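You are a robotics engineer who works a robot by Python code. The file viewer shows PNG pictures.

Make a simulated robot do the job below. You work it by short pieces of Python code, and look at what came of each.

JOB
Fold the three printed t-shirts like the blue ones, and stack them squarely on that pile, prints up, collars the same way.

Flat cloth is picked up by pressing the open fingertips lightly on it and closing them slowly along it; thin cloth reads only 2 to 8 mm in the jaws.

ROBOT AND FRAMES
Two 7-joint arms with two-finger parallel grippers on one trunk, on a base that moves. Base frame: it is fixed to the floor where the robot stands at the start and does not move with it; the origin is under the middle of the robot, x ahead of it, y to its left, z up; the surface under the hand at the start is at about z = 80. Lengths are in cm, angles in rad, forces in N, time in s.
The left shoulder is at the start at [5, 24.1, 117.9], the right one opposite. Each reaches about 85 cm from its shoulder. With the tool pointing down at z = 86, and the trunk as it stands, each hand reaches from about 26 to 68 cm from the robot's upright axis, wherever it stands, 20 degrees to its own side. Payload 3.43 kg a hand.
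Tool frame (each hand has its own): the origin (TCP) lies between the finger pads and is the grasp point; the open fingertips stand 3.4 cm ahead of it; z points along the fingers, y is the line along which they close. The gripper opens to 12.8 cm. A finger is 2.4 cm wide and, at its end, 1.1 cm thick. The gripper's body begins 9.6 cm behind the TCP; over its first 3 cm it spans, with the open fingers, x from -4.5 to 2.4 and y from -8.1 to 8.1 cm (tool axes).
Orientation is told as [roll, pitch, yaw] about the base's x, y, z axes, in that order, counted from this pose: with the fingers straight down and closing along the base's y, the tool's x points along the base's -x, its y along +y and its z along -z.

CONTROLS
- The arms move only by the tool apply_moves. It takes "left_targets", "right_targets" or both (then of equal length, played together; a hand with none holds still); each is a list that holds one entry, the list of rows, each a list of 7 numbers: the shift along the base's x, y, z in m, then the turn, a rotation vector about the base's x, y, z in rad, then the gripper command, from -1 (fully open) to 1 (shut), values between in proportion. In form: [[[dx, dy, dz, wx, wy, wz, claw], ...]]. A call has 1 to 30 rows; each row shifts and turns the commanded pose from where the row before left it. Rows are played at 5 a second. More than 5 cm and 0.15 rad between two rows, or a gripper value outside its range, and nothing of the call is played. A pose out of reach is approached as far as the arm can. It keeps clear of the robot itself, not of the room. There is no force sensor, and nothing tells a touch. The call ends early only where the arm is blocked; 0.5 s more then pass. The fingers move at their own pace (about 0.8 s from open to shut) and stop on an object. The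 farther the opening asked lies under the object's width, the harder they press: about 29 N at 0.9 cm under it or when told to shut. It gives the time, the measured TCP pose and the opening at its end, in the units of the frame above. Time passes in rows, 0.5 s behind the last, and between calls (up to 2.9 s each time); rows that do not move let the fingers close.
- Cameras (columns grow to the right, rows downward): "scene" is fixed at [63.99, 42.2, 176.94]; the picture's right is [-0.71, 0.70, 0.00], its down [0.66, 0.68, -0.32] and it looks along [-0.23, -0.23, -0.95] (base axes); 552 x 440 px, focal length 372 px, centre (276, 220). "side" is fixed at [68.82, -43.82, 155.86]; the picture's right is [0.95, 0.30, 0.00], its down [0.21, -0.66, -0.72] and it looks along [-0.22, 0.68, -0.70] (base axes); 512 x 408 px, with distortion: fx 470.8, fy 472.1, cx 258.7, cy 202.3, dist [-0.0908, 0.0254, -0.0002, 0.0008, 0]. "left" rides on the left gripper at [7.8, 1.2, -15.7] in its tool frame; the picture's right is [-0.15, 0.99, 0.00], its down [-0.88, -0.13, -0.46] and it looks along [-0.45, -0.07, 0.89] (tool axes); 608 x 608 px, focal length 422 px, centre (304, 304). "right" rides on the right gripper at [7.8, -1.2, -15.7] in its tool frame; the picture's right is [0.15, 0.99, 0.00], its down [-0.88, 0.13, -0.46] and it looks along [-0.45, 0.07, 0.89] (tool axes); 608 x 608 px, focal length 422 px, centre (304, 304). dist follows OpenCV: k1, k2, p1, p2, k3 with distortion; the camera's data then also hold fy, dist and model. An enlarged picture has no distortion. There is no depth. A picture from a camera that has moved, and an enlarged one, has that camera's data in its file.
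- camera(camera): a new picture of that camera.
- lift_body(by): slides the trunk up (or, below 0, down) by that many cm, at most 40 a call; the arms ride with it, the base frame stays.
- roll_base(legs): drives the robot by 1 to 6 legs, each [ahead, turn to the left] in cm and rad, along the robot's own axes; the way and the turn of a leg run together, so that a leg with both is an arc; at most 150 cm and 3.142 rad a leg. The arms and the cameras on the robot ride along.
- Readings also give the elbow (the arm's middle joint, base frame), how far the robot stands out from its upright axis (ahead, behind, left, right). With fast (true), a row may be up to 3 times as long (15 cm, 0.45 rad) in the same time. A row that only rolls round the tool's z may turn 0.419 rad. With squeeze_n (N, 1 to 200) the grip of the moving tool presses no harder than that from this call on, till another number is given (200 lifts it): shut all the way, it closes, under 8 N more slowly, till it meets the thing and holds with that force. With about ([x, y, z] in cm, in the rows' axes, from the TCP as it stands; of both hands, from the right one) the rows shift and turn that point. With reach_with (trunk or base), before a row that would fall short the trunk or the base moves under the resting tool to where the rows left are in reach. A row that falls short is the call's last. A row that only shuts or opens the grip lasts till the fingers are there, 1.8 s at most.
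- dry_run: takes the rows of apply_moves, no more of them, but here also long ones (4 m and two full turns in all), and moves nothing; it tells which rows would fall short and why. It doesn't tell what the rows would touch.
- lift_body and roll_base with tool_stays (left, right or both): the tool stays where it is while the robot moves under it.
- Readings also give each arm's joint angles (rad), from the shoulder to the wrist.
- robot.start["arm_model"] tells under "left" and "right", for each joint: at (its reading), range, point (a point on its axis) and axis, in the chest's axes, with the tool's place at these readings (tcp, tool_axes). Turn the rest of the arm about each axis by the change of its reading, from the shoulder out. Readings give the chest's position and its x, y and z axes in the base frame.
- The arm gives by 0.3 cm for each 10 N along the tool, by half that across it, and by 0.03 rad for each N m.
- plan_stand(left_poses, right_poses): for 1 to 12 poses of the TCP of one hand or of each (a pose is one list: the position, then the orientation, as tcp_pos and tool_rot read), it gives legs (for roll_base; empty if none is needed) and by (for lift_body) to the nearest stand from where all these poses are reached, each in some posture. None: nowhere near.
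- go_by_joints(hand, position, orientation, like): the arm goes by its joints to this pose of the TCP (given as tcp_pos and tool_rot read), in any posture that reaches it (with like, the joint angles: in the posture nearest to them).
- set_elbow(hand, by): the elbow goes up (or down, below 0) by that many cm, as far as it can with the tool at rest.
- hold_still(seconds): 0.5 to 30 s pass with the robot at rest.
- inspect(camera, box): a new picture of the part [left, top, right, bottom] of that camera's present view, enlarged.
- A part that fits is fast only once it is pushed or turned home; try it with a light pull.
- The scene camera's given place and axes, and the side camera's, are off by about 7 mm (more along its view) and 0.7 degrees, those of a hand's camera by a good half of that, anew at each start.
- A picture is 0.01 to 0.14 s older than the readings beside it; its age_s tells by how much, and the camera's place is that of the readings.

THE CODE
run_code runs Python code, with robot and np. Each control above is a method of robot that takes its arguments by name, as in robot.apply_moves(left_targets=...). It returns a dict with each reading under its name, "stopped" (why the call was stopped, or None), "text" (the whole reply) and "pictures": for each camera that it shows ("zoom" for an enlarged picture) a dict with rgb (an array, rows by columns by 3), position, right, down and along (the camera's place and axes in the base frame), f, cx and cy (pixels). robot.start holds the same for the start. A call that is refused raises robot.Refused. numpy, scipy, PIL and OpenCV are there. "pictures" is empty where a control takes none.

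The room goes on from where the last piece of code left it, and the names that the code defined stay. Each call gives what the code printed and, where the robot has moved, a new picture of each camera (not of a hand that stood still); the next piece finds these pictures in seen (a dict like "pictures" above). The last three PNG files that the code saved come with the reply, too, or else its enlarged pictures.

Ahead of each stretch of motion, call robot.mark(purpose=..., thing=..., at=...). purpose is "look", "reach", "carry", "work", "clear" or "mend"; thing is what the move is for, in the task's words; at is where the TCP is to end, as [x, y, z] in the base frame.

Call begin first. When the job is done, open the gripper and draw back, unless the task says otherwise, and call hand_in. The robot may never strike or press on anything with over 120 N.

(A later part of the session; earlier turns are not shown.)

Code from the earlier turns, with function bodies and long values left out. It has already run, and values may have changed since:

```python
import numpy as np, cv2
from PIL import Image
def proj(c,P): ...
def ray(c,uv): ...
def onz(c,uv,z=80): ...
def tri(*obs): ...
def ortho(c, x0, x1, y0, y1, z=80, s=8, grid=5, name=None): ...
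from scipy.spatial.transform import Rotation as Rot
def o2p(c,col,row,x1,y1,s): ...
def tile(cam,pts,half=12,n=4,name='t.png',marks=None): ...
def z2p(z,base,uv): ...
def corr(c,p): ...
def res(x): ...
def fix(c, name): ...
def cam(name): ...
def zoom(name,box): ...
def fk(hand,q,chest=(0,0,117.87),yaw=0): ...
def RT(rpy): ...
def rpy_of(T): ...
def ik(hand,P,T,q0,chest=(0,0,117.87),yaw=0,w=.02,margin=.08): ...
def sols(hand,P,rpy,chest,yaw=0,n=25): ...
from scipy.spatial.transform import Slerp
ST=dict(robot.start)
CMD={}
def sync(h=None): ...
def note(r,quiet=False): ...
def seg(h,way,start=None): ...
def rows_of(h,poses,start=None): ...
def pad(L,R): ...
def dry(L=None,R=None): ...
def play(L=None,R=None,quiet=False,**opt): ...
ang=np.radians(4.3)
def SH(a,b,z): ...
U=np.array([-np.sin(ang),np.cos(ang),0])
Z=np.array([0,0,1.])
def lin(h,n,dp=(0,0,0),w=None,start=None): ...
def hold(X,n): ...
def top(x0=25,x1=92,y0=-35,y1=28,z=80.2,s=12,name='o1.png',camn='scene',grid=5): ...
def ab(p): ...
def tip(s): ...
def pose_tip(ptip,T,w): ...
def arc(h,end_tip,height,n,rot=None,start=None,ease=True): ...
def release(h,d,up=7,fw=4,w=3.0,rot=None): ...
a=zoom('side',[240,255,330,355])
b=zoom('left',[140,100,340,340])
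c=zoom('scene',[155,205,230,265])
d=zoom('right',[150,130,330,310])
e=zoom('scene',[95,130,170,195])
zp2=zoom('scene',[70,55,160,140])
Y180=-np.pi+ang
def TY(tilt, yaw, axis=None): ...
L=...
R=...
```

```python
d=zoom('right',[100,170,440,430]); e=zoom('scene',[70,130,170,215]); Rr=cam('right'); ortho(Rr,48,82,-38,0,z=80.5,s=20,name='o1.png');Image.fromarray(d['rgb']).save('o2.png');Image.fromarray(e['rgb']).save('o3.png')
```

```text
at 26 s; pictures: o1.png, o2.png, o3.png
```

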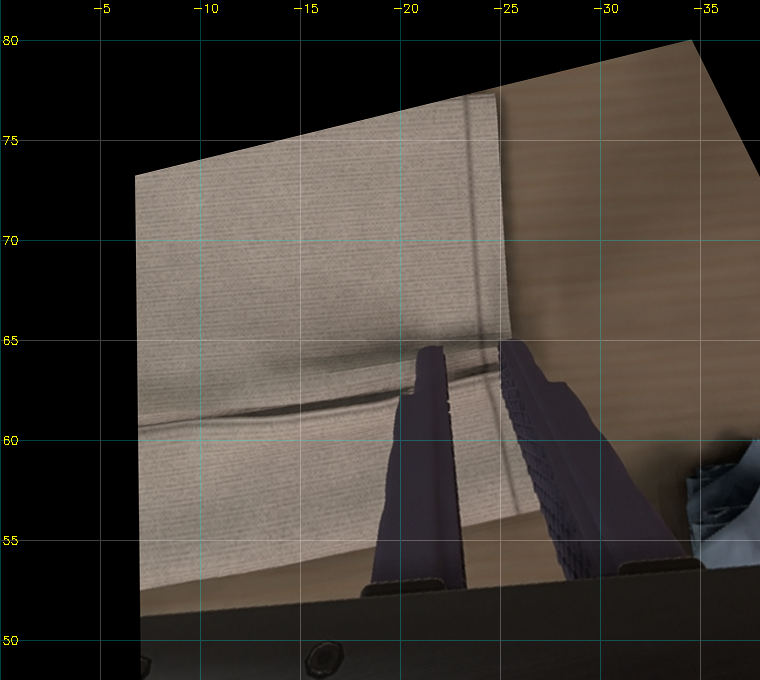

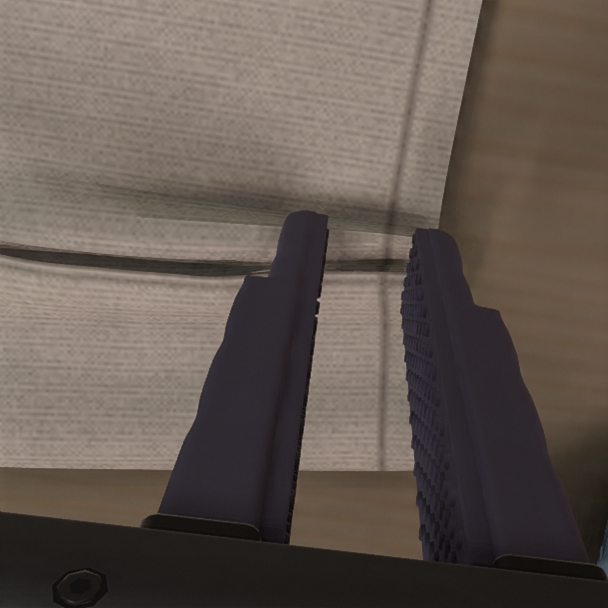

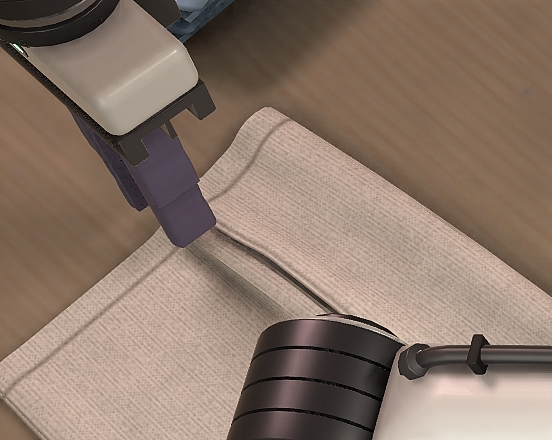

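```python
robot.mark(purpose='mend',thing='grey t-shirt, draw the hem end flat',at=[55.5,-24.3,84])
R=seg('right',[(4,[60.6,-23.7,85.5],TY(0,Y180),2.2),(2,[60.3,-23.8,83.85],None,None),(1,None,None,None),(7,[55.9,-24.3,83.85],None,None),(1,None,None,None),(3,[56.3,-24.2,87],None,None),(7,[69,-23,90],TY(.3,Y180),3.2)])
L=seg('left',[(14,[77,6.3,89],TY(.55,Y180),3.2)])
if dry(L,R): play(L,R)
top();
```

```text
left n 25 max step 0.62 0.029
right n 25 max step 2.89 0.043
every row is in reach
t 32.3 stop None base [7.81, -0.15, -0.007] chest [7.94, 0.06, 117.66]
  left [77.03, 6.13, 89.08] [0.004, 0.548, -3.06] open 3.23 | cmd [77.   6.3 89. ] q [ 1.49  0.12 -1.75  0.97  1.12 -1.07 -2.05]
  right [69.03, -23.19, 90.07] [0.003, 0.304, -3.061] open 3.18 | cmd [ 69. -23.  90.] q [ 1.44  0.68 -1.52  1.4  -1.86  1.28  0.67]
at 32 s; pictures: scene, right, left, side, o1.png
```

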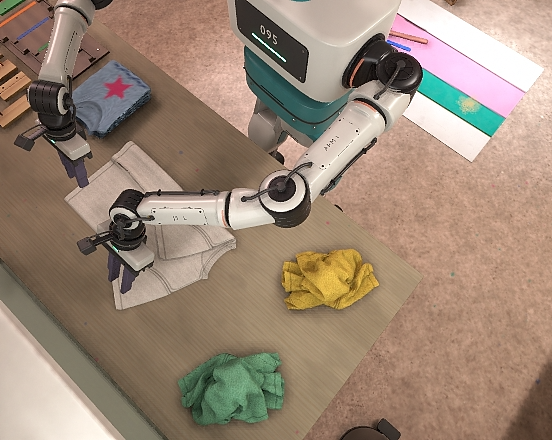

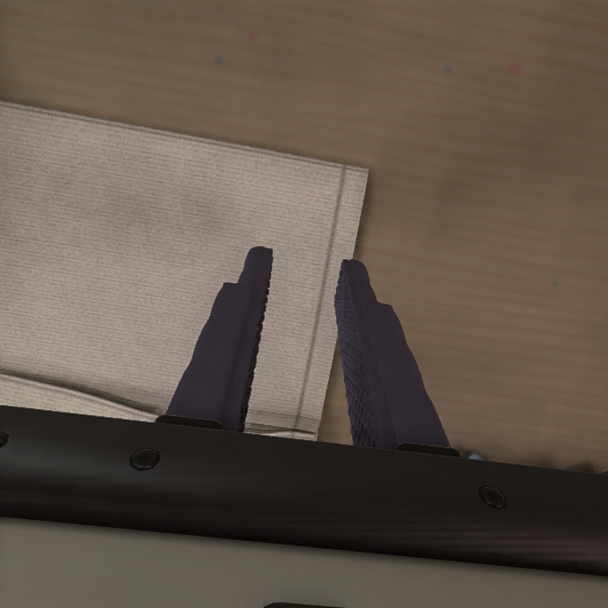

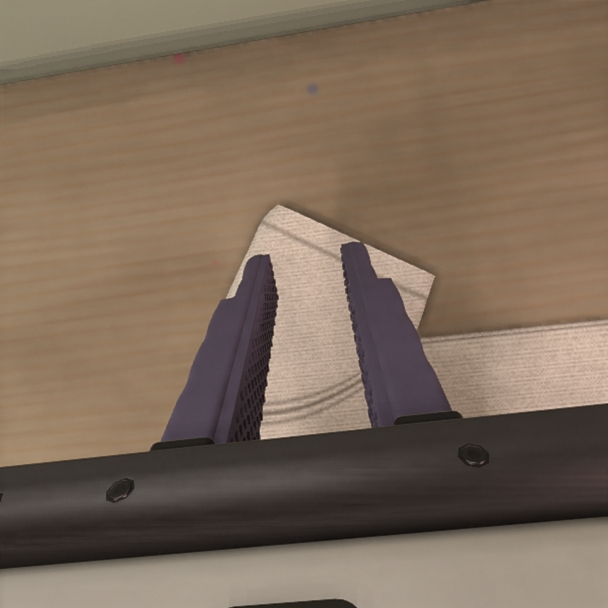

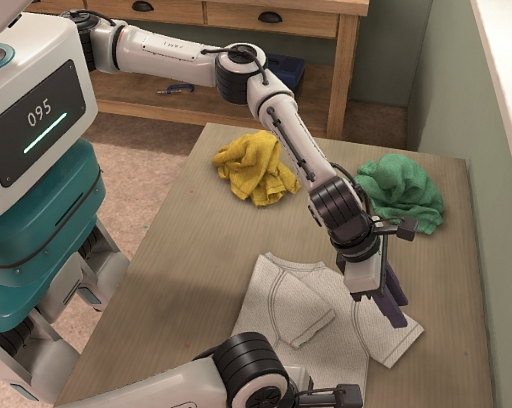

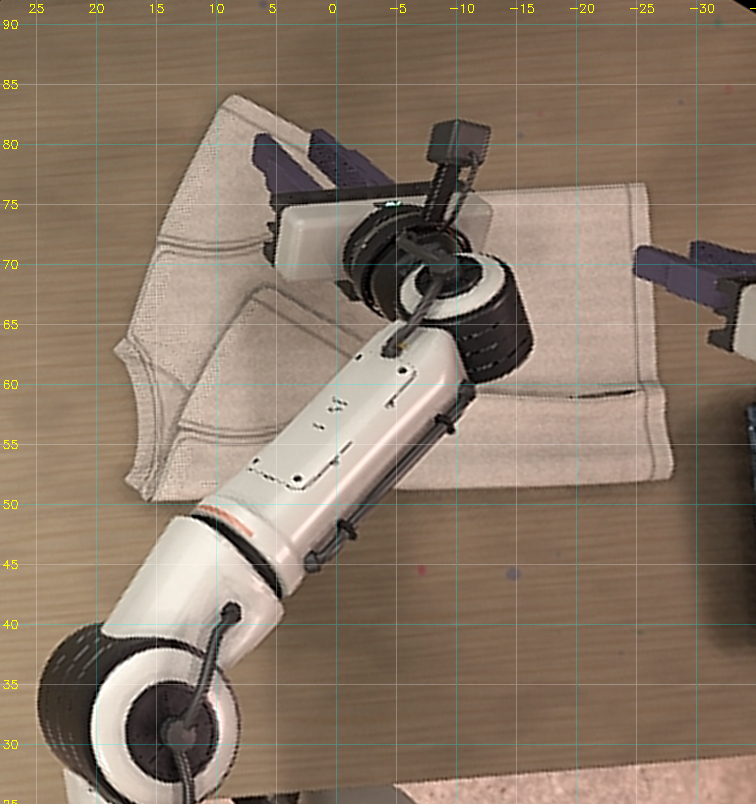

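```python
Lc=cam('left');Rc=cam('right')
F=onz(Lc,(278,205),80.3);Gc=onz(Lc,(435,276),80.3);H=onz(Rc,(368,169),80.3);print(F,Gc,H,onz(Rc,(5,102),80.3),onz(Lc,(600,321),80.3))
ang=np.radians(3.3);V=np.array([np.cos(ang),np.sin(ang),0]);U=np.array([-np.sin(ang),np.cos(ang),0]);M=H[:2]-16.5*V[:2]
def TD(tilt,az):
    # jaws horizontal, across the lean; fingers lean by tilt towards azimuth az; camera on the az side (top)
    ax=np.array([-np.sin(az),np.cos(az),0])
    return Rot.from_rotvec(-ax*tilt).as_matrix()@RT([0,0,az-np.pi])
def low(T):
    # offset from the TCP to the lowest edge of the fingertips
    x=T[:,0]; return 3.4*T[:,2]-np.tanh(x[2]*8)*1.0*x
def at(c,T): return np.array(c,float)-low(T)
e=(Gc-F)/np.linalg.norm(Gc-F); nrm=np.array([-e[1],e[0],0]); azL=np.arctan2(nrm[1],nrm[0]);print(azL)
cL=F+e*3.8-nrm*1.3; cL[2]=80.0; TL=TD(.6,azL)
cR=SH(2.9,15.2,80.0); TR=TD(.42,ang)
robot.mark(purpose='reach',thing='grey t-shirt, far cuff and hem corner',at=list(at(cL,TL)))
L=seg('left',[(6,at(cL,TL)+Z*2.2,TL,3.2),(3,at(cL,TL),None,None)])
R=seg('right',[(6,at(cR,TR)+Z*2.2,TR,3.2),(3,at(cR,TR),None,None)])
if dry(L,R): play(L,R)
z=zoom('left',[200,180,420,400]); z=zoom('right',[200,180,420,400]);z=zoom('side',[350,280,450,370])
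```

```text
[84.26  8.35 80.3 ] [79.26 -0.94 80.3 ] [ 76.76 -25.76  80.3 ] [75.47 -4.39 80.3 ] [ 76.1  -10.12  80.3 ]
-0.4939735202623678
left n 9 max step 1.02 0.095
right n 9 max step 1.71 0.02
every row is in reach
t 34.5 stop None base [7.81, -0.15, -0.007] chest [7.88, 0.07, 117.54]
  left [80.41, 6.17, 84.69] [0.008, 0.601, 2.654] open 3.23 | cmd [80.35  6.14 83.37] q [ 1.43  0.14 -1.85  0.71  1.64 -0.67 -3.02]
  right [74.63, -22.95, 84.45] [0.005, 0.415, -3.075] open 3.18 | cmd [ 74.82 -22.97  83.51] q [ 1.35  0.55 -1.56  1.14 -1.94  1.05  0.62]
at 35 s; pictures: scene, right, left, side, 102_zoom.png, 103_zoom.png, 104_zoom.png
```

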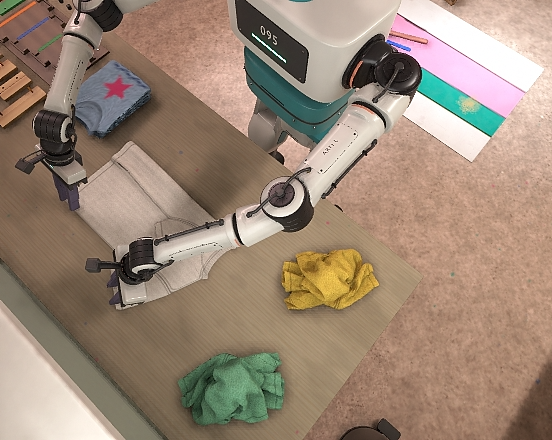

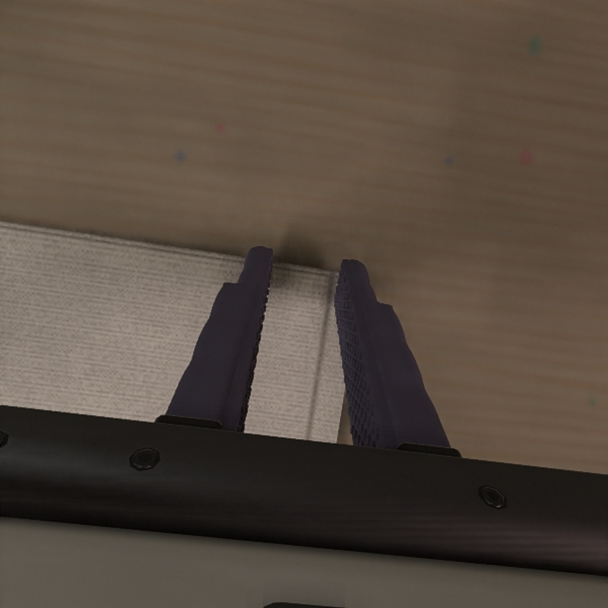

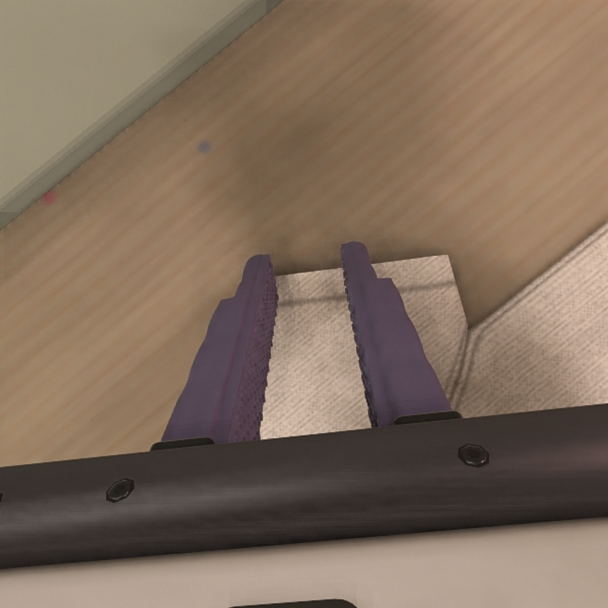

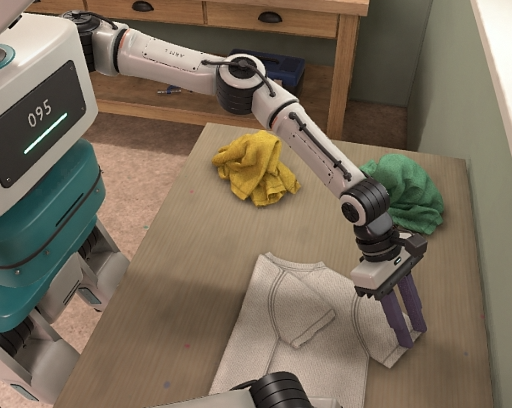

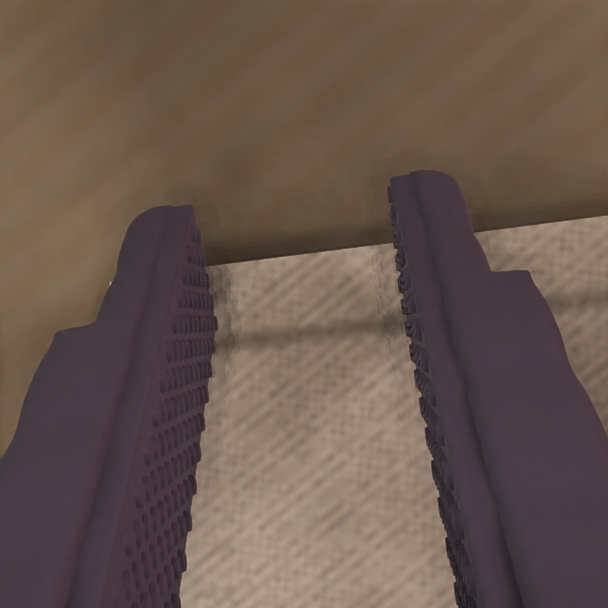

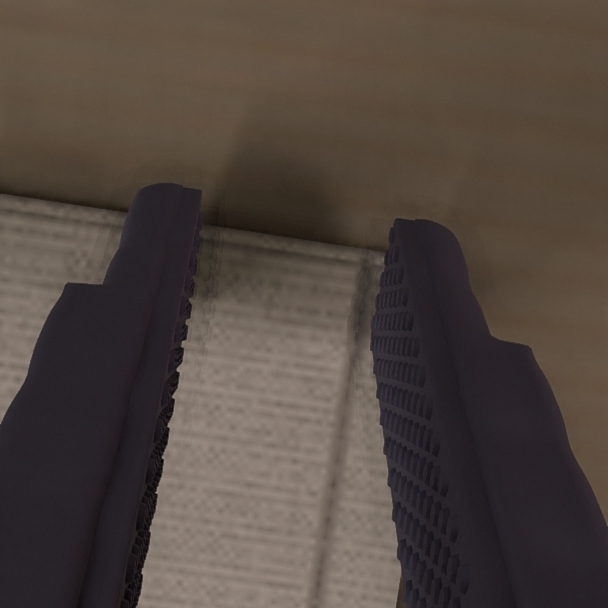

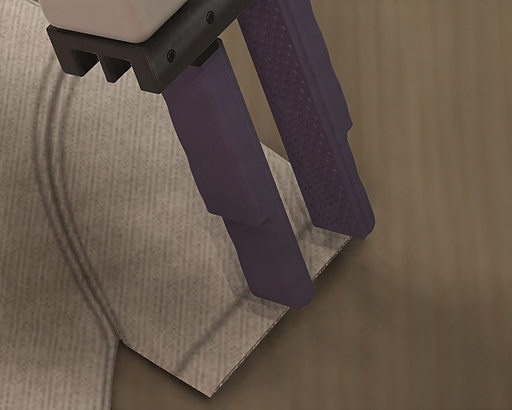

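```python
def meas(h): return dict(p=np.array(ST[h+'_tcp_pos']),T=RT(ST[h+'_tool_rot']),w=ST[h+'_opening'])
def drawf(c,s,im=None,col=(255,0,0)):
    im=np.ascontiguousarray(c['rgb']).copy() if im is None else im
    for sg in(-1,1):
        pts=[s['p']+s['T']@np.array([x,sg*(s['w']/2+y),3.4]) for x,y in[(-1.2,0),(1.2,0),(1.2,1.1),(-1.2,1.1)]]
        cv2.polylines(im,[proj(c,pts).round().astype(np.int32)],True,col,1)
    return im
r=robot.camera(camera='side'); print(r['text'])
z=zoom('side',[360,290,445,360]); Image.fromarray(drawf(z,meas('left'))).save('o1.png')
z=zoom('scene',[40,165,120,230]); Image.fromarray(drawf(z,meas('right'))).save('o2.png')
for h in('left','right'): print(fk(h,ST[h+'_joint angles'],ST['chest position'])[0],ST['chest axes'])
```

```text
taken
[80.42  6.21 84.51] [[1.0, 0.0, 0.0], [0.0, 1.0, 0.0], [0.0, 0.0, 1.0]]
[ 74.65 -22.96  84.35] [[1.0, 0.0, 0.0], [0.0, 1.0, 0.0], [0.0, 0.0, 1.0]]
at 35 s; pictures: o1.png, o2.png
```

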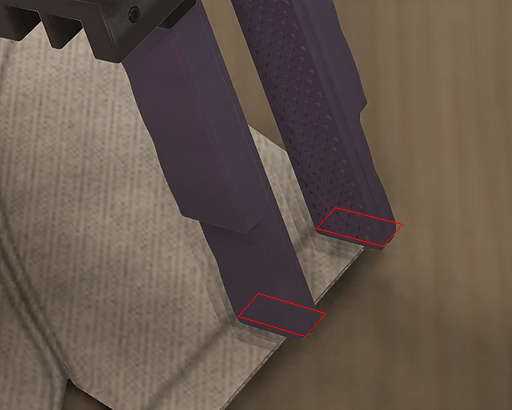

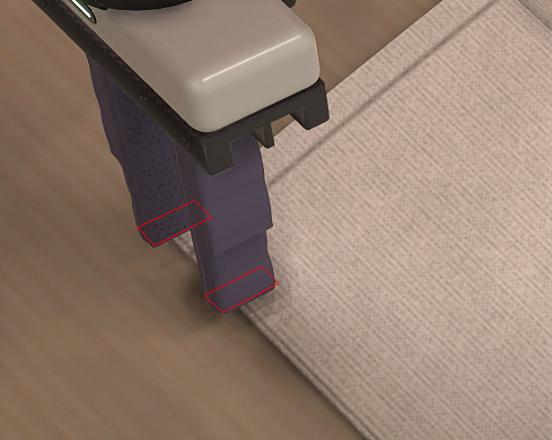

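```python
r=note(robot.hold_still(seconds=0.6)); print(r['text'])
```

```text
t 35.1 stop None base [7.81, -0.15, -0.007] chest [7.88, 0.07, 117.54]
  left [80.4, 6.17, 84.67] [0.008, 0.601, 2.654] open 3.23 | cmd [80.35  6.14 83.37] q [ 1.43  0.14 -1.85  0.71  1.64 -0.67 -3.02]
  right [74.62, -22.93, 84.46] [0.004, 0.415, -3.075] open 3.18 | cmd [ 74.82 -22.97  83.51] q [ 1.35  0.55 -1.56  1.14 -1.94  1.05  0.62]
time: 35.1
left_tcp_pos: [80.4, 6.17, 84.67]
left_tool_rot: [0.008, 0.601, 2.654]
left_opening: 3.23
left_joint angles: [1.426, 0.136, -1.848, 0.709, 1.637, -0.672, -3.018]
left_elbow: [43.67, 26.37, 112.57]
right_tcp_pos: [74.62, -22.93, 84.46]
right_tool_rot: [0.004, 0.415, -3.075]
right_opening: 3.18
right_joint angles: [1.349, 0.548, -1.562, 1.138, -1.943, 1.047, 0.62]
right_elbow: [39.95, -38.82, 111.71]
trunk travel left (down, up): [-35.0, 5.1]
robot x, y, heading: [7.81, -0.15, -0.007]
stands out: [76.3, 28.0, 33.4, 44.7]
chest position: [7.88, 0.07, 117.54]
chest axes: [[1.0, 0.0, 0.0], [0.0, 1.0, 0.0], [0.0, 0.0, 1.0]]
at 35 s; pictures: scene, side
```

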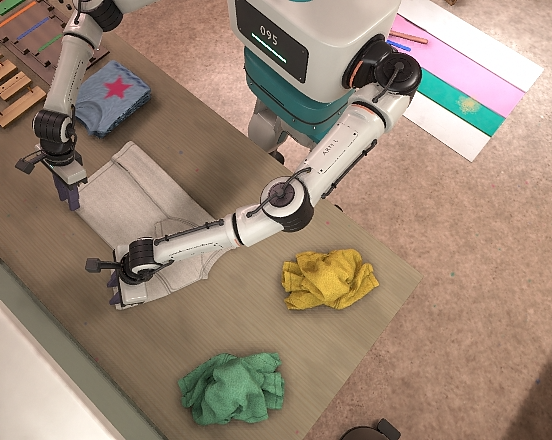

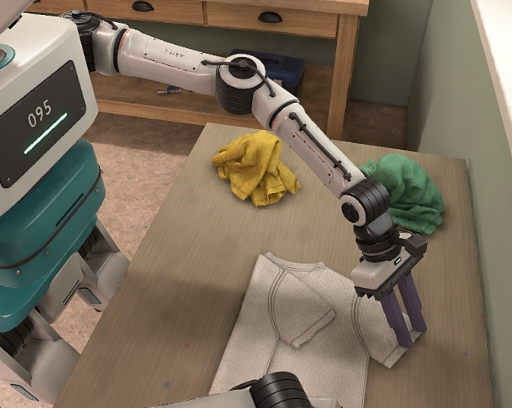

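```python
Ln=cam('left');Rn=cam('right');sd=zoom('side',[350,280,450,370])
print('G',tri((Lc,(435,276)),(Ln,(447,255)),(sd,(211,397))),tri((Ln,(447,255)),(sd,(211,397))))
print('armpit',tri((Lc,(421,338)),(Ln,(469,330)),(sd,(120,341))))
print('speck L',tri((Lc,(312,88)),(Ln,(204,147))),tri((Lc,(312,88)),(Ln,(204,147)),(cam('side'),(466,353))))
print('speck R',tri((Rc,(219,60)),(Rn,(180,156))),tri((Rc,(515,68)),(Rn,(527,158))))
z=zoom('side',[385,315,435,355])
```

```text
G (array([79.18, -1.06, 80.22]), [0.13, 0.13, 0.17]) (array([79.13, -1.12, 80.29]), [0.13, 0.13])
armpit (array([75.53,  0.18, 80.12]), [0.1, 0.11, 0.15])
speck L (array([89.72,  5.78, 83.45]), [0.02, 0.02]) (array([91.66,  5.75, 80.23]), [0.12, 0.09, 0.09])
speck R (array([ 80.82, -15.64,  79.74]), [0.04, 0.04]) (array([ 84.81, -33.25,  79.61]), [0.02, 0.02])
at 35 s; pictures: 113_zoom.png, 115_zoom.png
```

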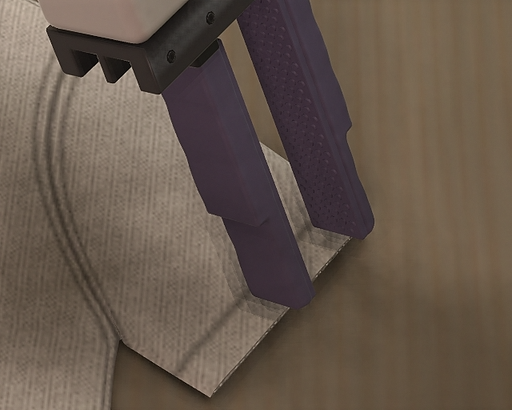

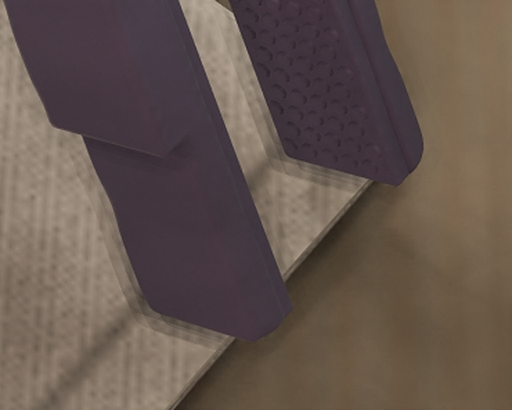

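```python
r=play(lin('left',2,-Z*.7),lin('right',2,-Z*.5)); print(r['text']);z=zoom('side',[385,315,435,355])
```

```text
t 36.0 stop None base [7.81, -0.15, -0.007] chest [7.87, 0.07, 117.54]
  left [80.33, 6.06, 83.73] [0.007, 0.599, 2.655] open 3.23 | cmd [80.35  6.14 82.67] q [ 1.41  0.13 -1.84  0.7   1.63 -0.66 -3.02]
  right [74.6, -22.92, 83.88] [0.005, 0.414, -3.076] open 3.18 | cmd [ 74.82 -22.97  83.01] q [ 1.34  0.55 -1.56  1.13 -1.95  1.04  0.62]
time: 36.0
left_tcp_pos: [80.33, 6.06, 83.73]
left_tool_rot: [0.007, 0.599, 2.655]
left_opening: 3.23
left_joint angles: [1.412, 0.131, -1.845, 0.696, 1.634, -0.663, -3.023]
left_elbow: [43.53, 26.15, 111.94]
right_tcp_pos: [74.6, -22.92, 83.88]
right_tool_rot: [0.005, 0.414, -3.076]
right_opening: 3.18
right_joint angles: [1.34, 0.545, -1.564, 1.129, -1.946, 1.037, 0.62]
right_elbow: [39.81, -38.08, 111.31]
left joints allow a turn about the tool's z of: [0.0, -5.934]
right joints allow a turn about the tool's z of: [2.443, -3.665]
trunk travel left (down, up): [-35.0, 5.1]
robot x, y, heading: [7.81, -0.15, -0.007]
stands out: [76.2, 28.0, 33.2, 44.6]
chest position: [7.87, 0.07, 117.54]
chest axes: [[1.0, 0.0, 0.0001], [0.0, 1.0, 0.0], [-0.0001, 0.0, 1.0]]
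at 36 s; pictures: scene, right, left, side, 117_zoom.png
```

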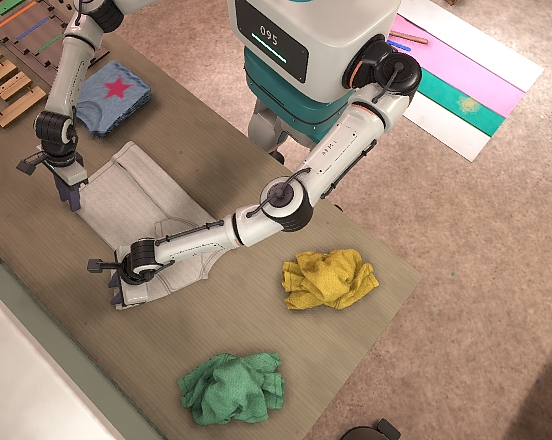

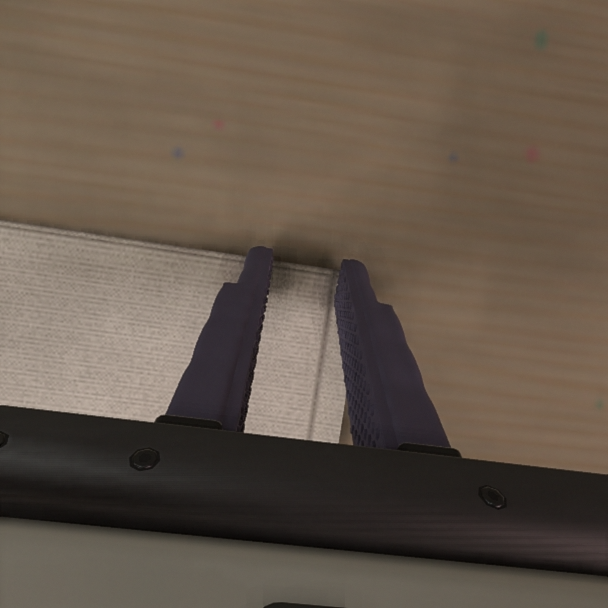

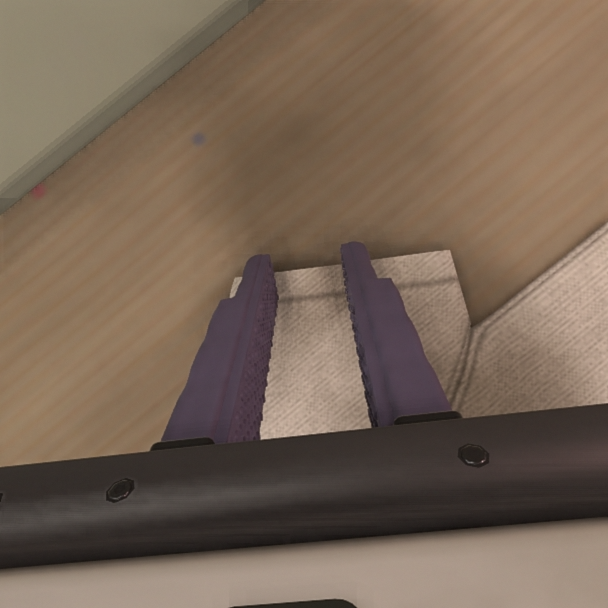

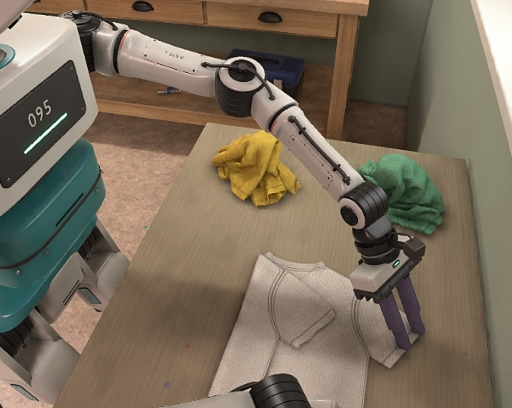

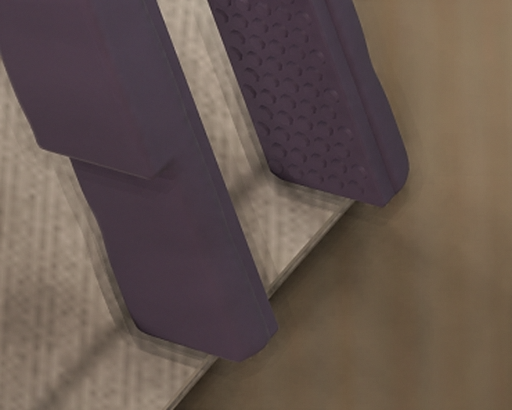

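```python
r=play(lin('left',2,-Z*.4),lin('right',2,-Z*.4))
print([ (meas(h)['p']+low(meas(h)['T'])).round(2) for h in('left','right')])
if all((meas(h)['p']+low(meas(h)['T']))[2]<80.25 for h in('left','right')):
    play(hold(lin('left',6,w=0),2),hold(lin('right',6,w=0),2))
z=zoom('side',[360,290,445,360]);z=zoom('left',[200,180,420,400]); z=zoom('right',[200,180,420,400])
```

```text
t 36.7 stop None base [7.81, -0.15, -0.007] chest [7.83, 0.16, 117.67]
  left [80.4, 6.13, 83.68] [0.005, 0.605, 2.654] open 3.23 | cmd [80.35  6.14 82.27] q [ 1.41  0.13 -1.84  0.7   1.63 -0.66 -3.02]
  right [74.66, -22.96, 83.88] [0.006, 0.418, -3.077] open 3.18 | cmd [ 74.82 -22.97  82.61] q [ 1.34  0.54 -1.57  1.13 -1.95  1.03  0.62]
[array([81.37,  5.59, 80.31]), array([ 75.13, -22.95,  80.37])]
at 37 s; pictures: scene, side, 120_zoom.png, 121_zoom.png, 122_zoom.png
```

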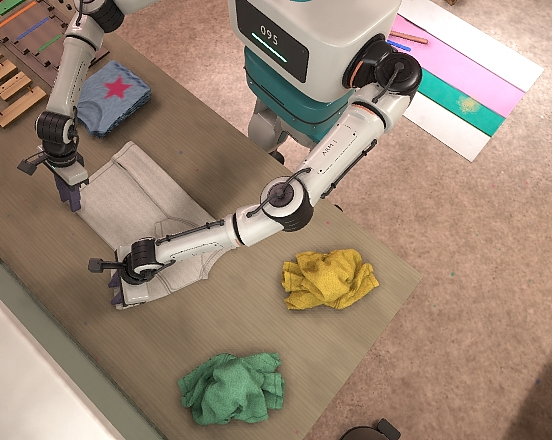

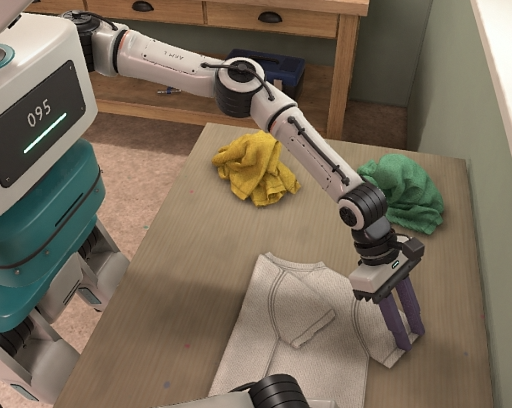

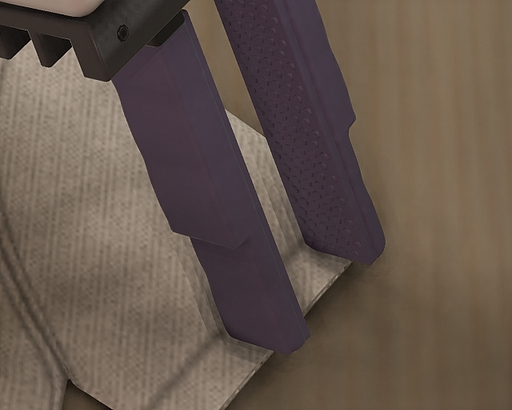

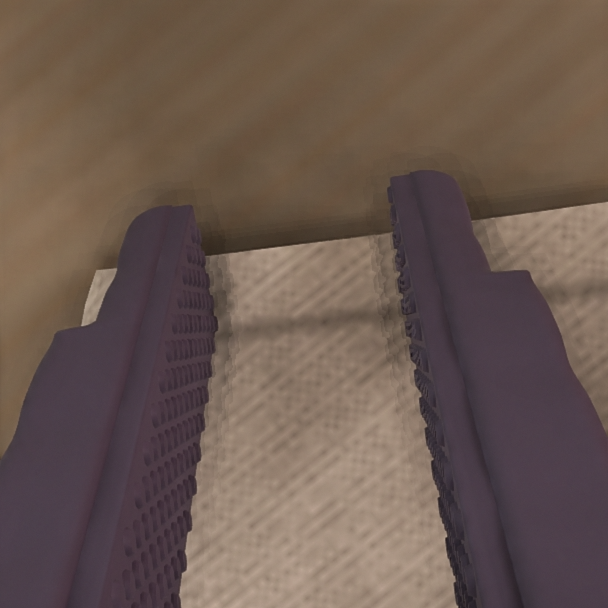

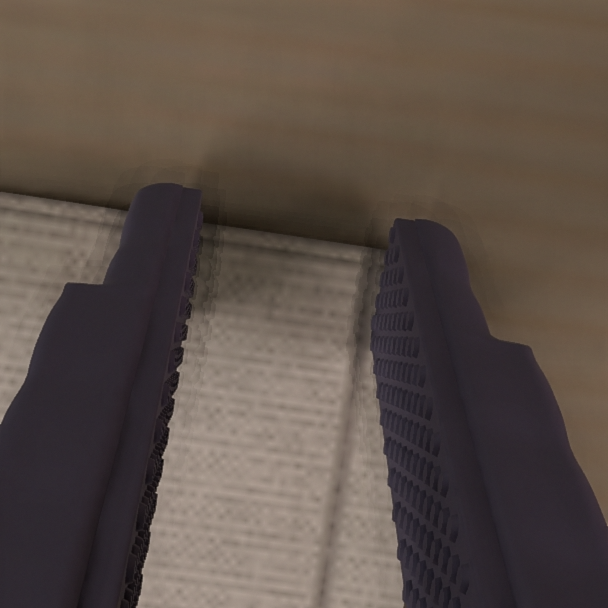

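```python
play(hold(lin('left',6,w=0),2),hold(lin('right',6,w=0),2))
z=zoom('side',[360,290,445,360]);z=zoom('left',[200,180,420,400]); z=zoom('right',[200,180,420,400])
```

```text
t 56.6 stop None base [7.81, -0.15, -0.007] chest [7.83, 0.15, 117.66]
  left [80.34, 6.07, 83.71] [-0.001, 0.605, 2.653] open 0.34 | cmd [80.35  6.14 82.27] q [ 1.41  0.13 -1.85  0.7   1.62 -0.65 -3.01]
  right [74.66, -22.92, 83.89] [0.003, 0.42, -3.076] open 0.66 | cmd [ 74.82 -22.97  82.61] q [ 1.34  0.55 -1.56  1.13 -1.95  1.03  0.62]
at 57 s; pictures: scene, right, left, side, 125_zoom.png, 126_zoom.png, 127_zoom.png
```

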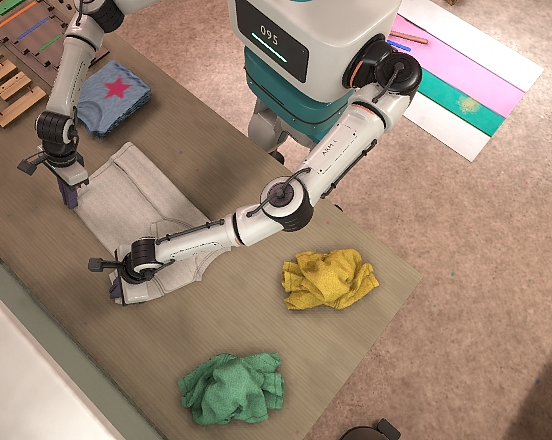

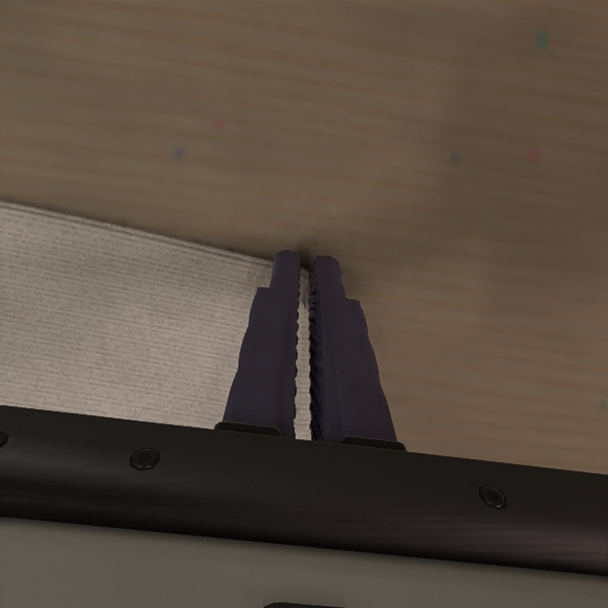

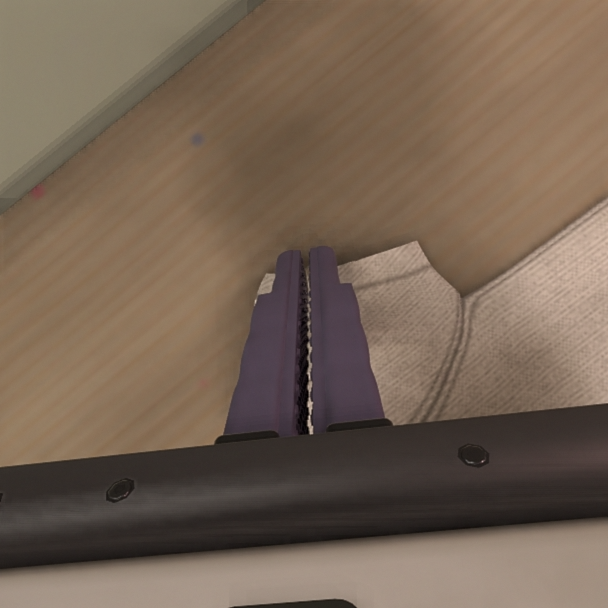

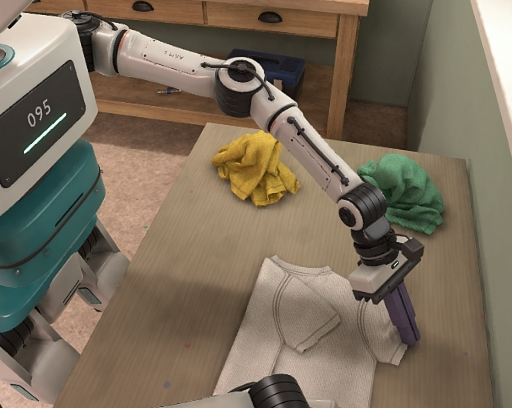

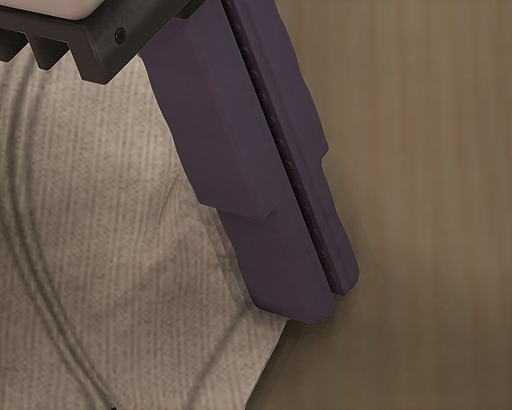

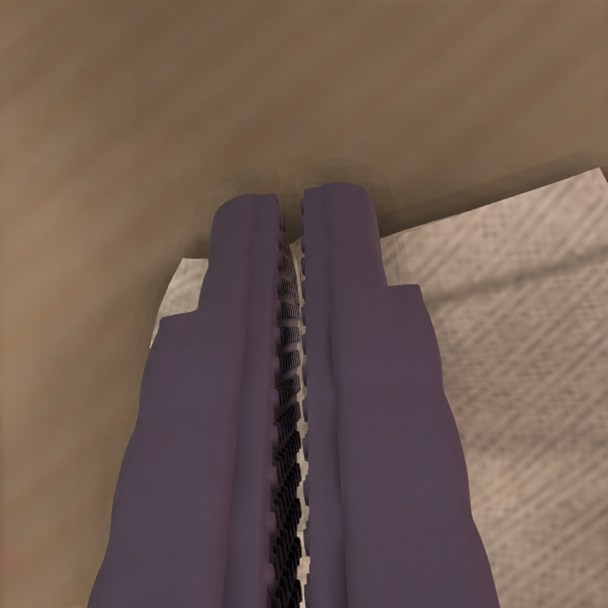

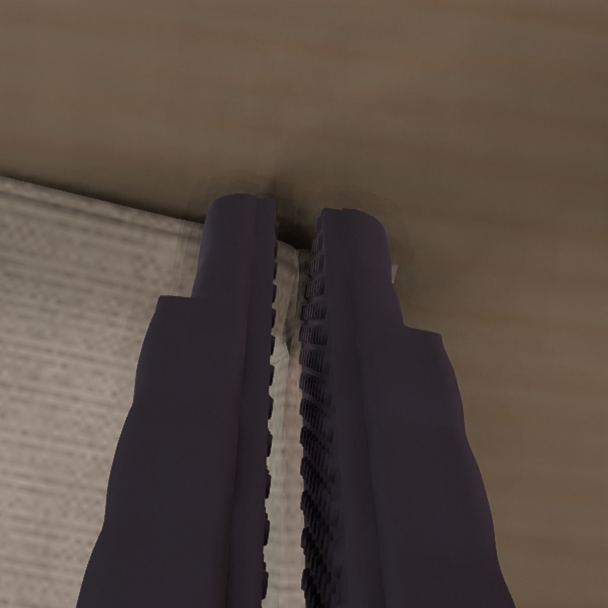

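```python
top(); top(camn='side',name='o2.png',x0=40,x1=90,y0=-15,y1=25,s=14);
```

```text
at 57 s; pictures: o1.png, o2.png
```

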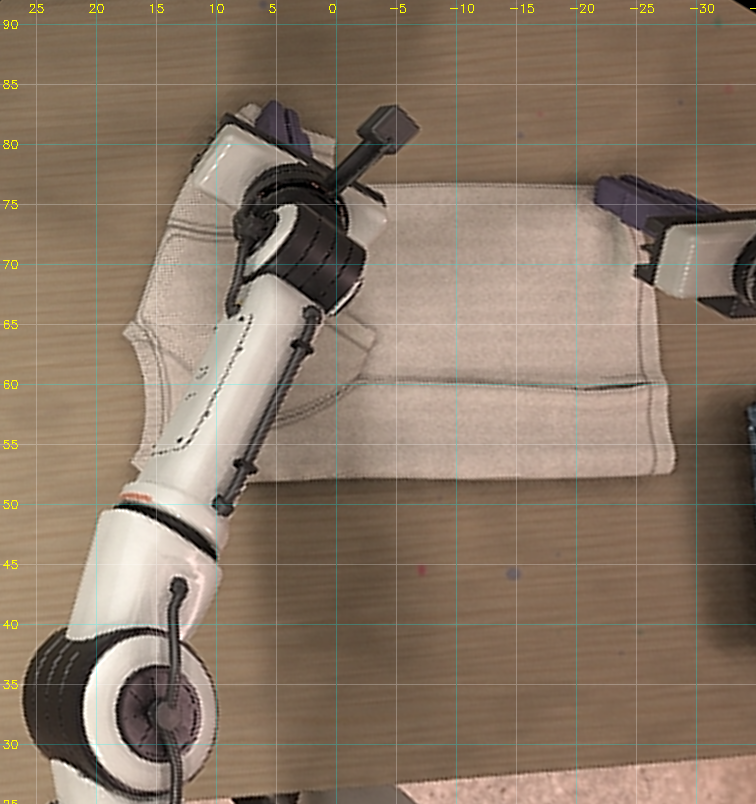

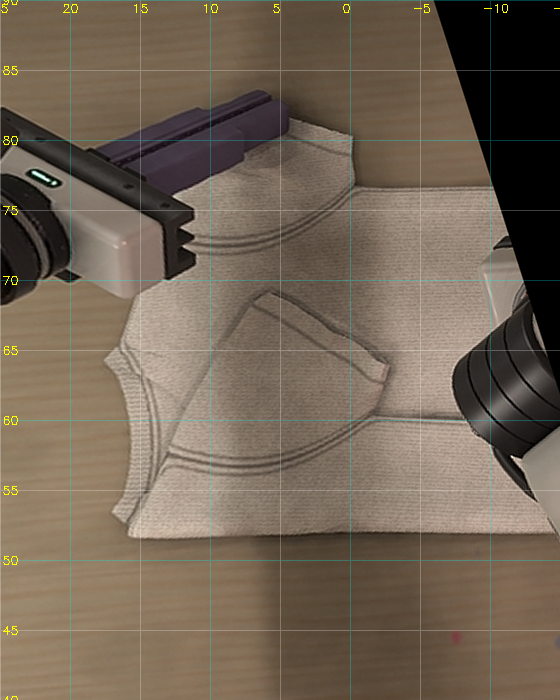

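```python
ang=np.radians(.7);V=np.array([np.cos(ang),np.sin(ang),0]);U=np.array([-np.sin(ang),np.cos(ang),0])
def resync(press=0,hands=('left','right')):
    for h in hands: sync(h); CMD[h]['p'][2]-=press
resync(.3)
def arcT(h,end,T1,height,n,off=None,start=None):
    s=start or CMD[h]
    off=s['T'].T@low(s['T']) if off is None else np.array(off)
    a=s['p']+s['T']@off; b=np.array(end,float); sl=Slerp([0,1],Rot.from_matrix([s['T'],T1])); out=[]
    for k in range(1,n+1):
        t=k/n; th=np.pi*t; f=(1-np.cos(th))/2*.6+.4*t
        T=sl(t).as_matrix(); out.append(dict(p=a+(b-a)*f+Z*height*np.sin(th)-T@off,T=T,w=s['w']))
    return out
robot.mark(purpose='work',thing='grey t-shirt, fold far side',at=[56,5,85])
L=arcT('left',[58.9,5.3,82.6],TD(1.0,.2),8.5,17); R=arcT('right',[64.7,-23.0,82.0],TD(1.1,ang),4.0,17)
if dry(L,R): play(L,R)
print([ (meas(h)['p']+low(meas(h)['T'])).round(2) for h in('left','right')])
top();z=zoom('left',[150,130,470,450]); z2=zoom('right',[150,130,470,450]);Image.fromarray(z['rgb']).save('o2.png');Image.fromarray(z2['rgb']).save('o3.png')
```

```text
left n 17 max step 1.94 0.046
right n 17 max step 0.99 0.04
right hand would fall short: row 13, 14, 15, 16, 17 (row 13: joint 5 at its end (1 is at the shoulder); short by 0.9 cm and 0.035 rad; another posture of the arm reaches the last pose; with reach_with the robot looks for a place from which the rows are in reach)
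[array([81.32,  5.55, 80.34]), array([ 75.14, -22.9 ,  80.38])]
at 57 s; pictures: scene, side, o1.png, o2.png, o3.png
```

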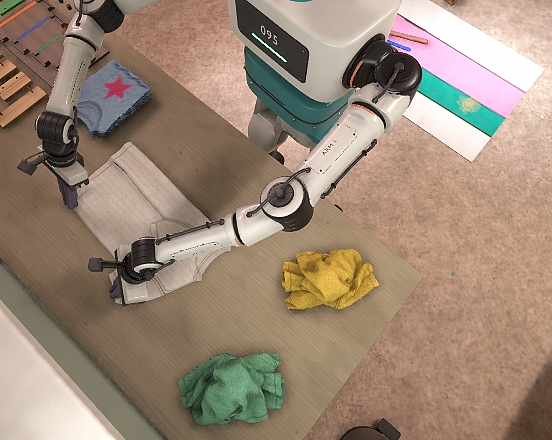

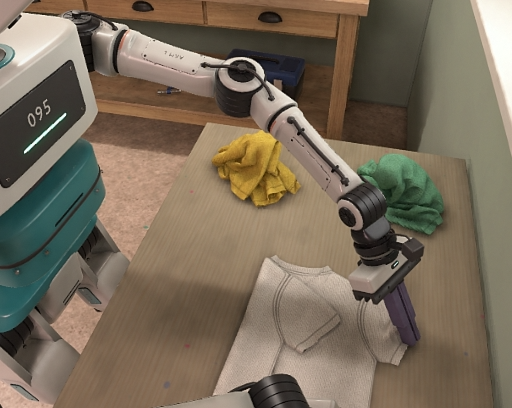

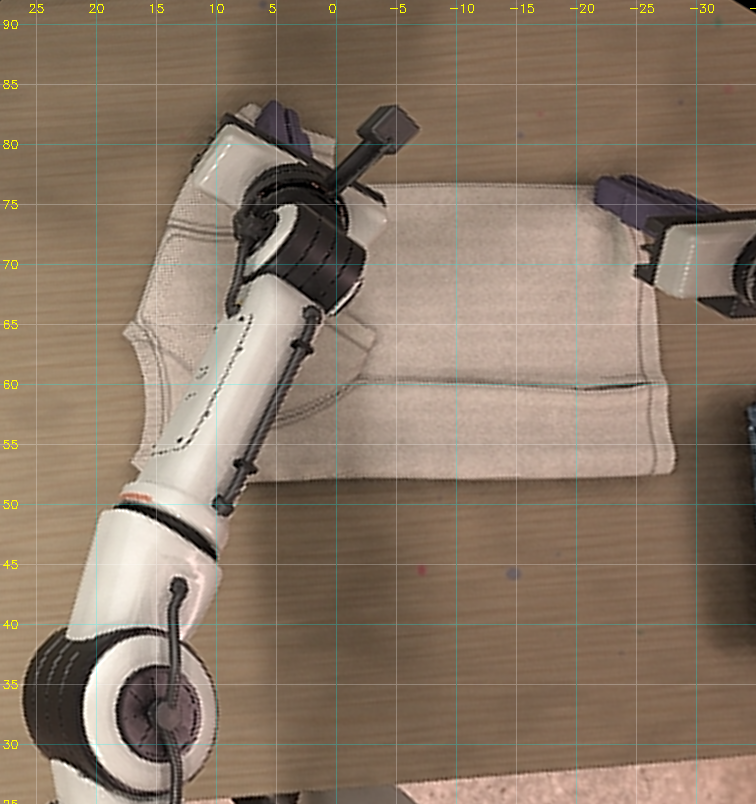

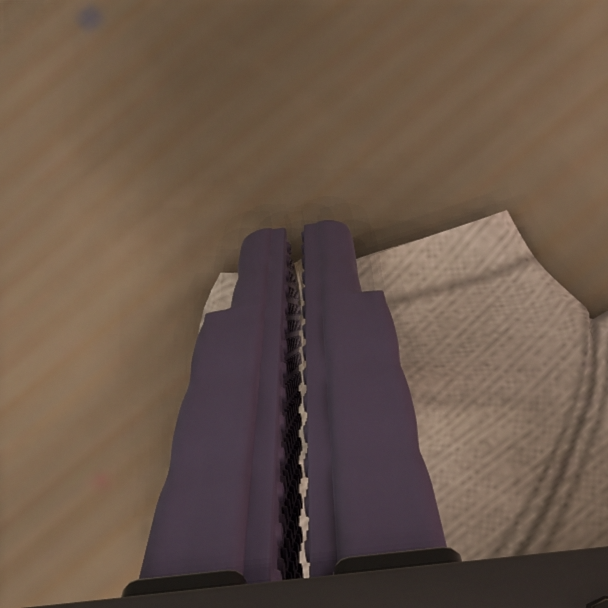

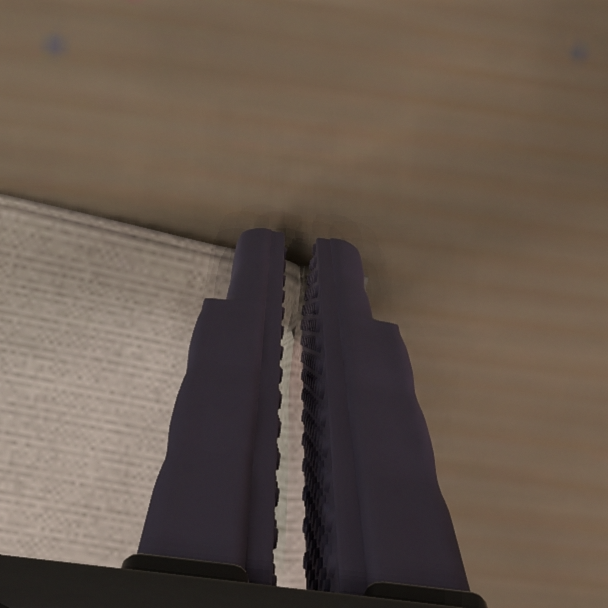

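```python
L=arcT('left',[58.9,5.3,82.6],TD(1.0,.2),8.5,17)
for tl in (.95,.88,.8):
    R=arcT('right',[64.7,-23.0,82.0],TD(tl,ang),4.0,17)
    if dry(L,R): play(L,R); break
print([ (meas(h)['p']+low(meas(h)['T'])).round(2) for h in('left','right')])
def save(*cs):
    for i,c in enumerate(cs): Image.fromarray(c['rgb'] if isinstance(c,dict) else c).save('p%d.png'%i)
top();save(zoom('left',[150,130,470,450]),zoom('right',[150,130,470,450]))
```

```text
left n 17 max step 1.94 0.046
right n 17 max step 0.98 0.031
right hand would fall short: row 15, 16, 17 (row 15: joint 5 at its end (1 is at the shoulder); short by 0.3 cm and 0.017 rad; another posture of the arm reaches the last pose; with reach_with the robot looks for a place from which the rows are in reach)
left n 17 max step 1.94 0.046
right n 17 max step 0.97 0.027
right hand would fall short: row 17 (row 17: joint 5 at its end (1 is at the shoulder); short by 0.7 cm and 0.035 rad; another posture of the arm reaches the last pose; with reach_with the robot looks for a place from which the rows are in reach)
left n 17 max step 1.94 0.046
right n 17 max step 0.96 0.023
every row is in reach
t 60.5 stop None base [7.81, -0.15, -0.007] chest [7.93, -0.02, 118.13]
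  left [56.68, 4.84, 85.39] [0.0, 0.998, -2.948] open 0.27 | cmd [56.63  4.84 85.28] q [ 1.4   0.15 -2.09  1.89  0.36 -1.7  -0.93]
  right [62.96, -22.98, 85.06] [0.0, 0.801, -3.129] open 0.32 | cmd [ 62.96 -23.02  85.08] q [ 1.15  0.94 -1.62  1.97 -2.78  1.04  1.41]
[array([58.95,  5.29, 82.71]), array([ 64.71, -22.96,  81.98])]
at 61 s; pictures: scene, right, left, side, o1.png, p0.png, p1.png
```

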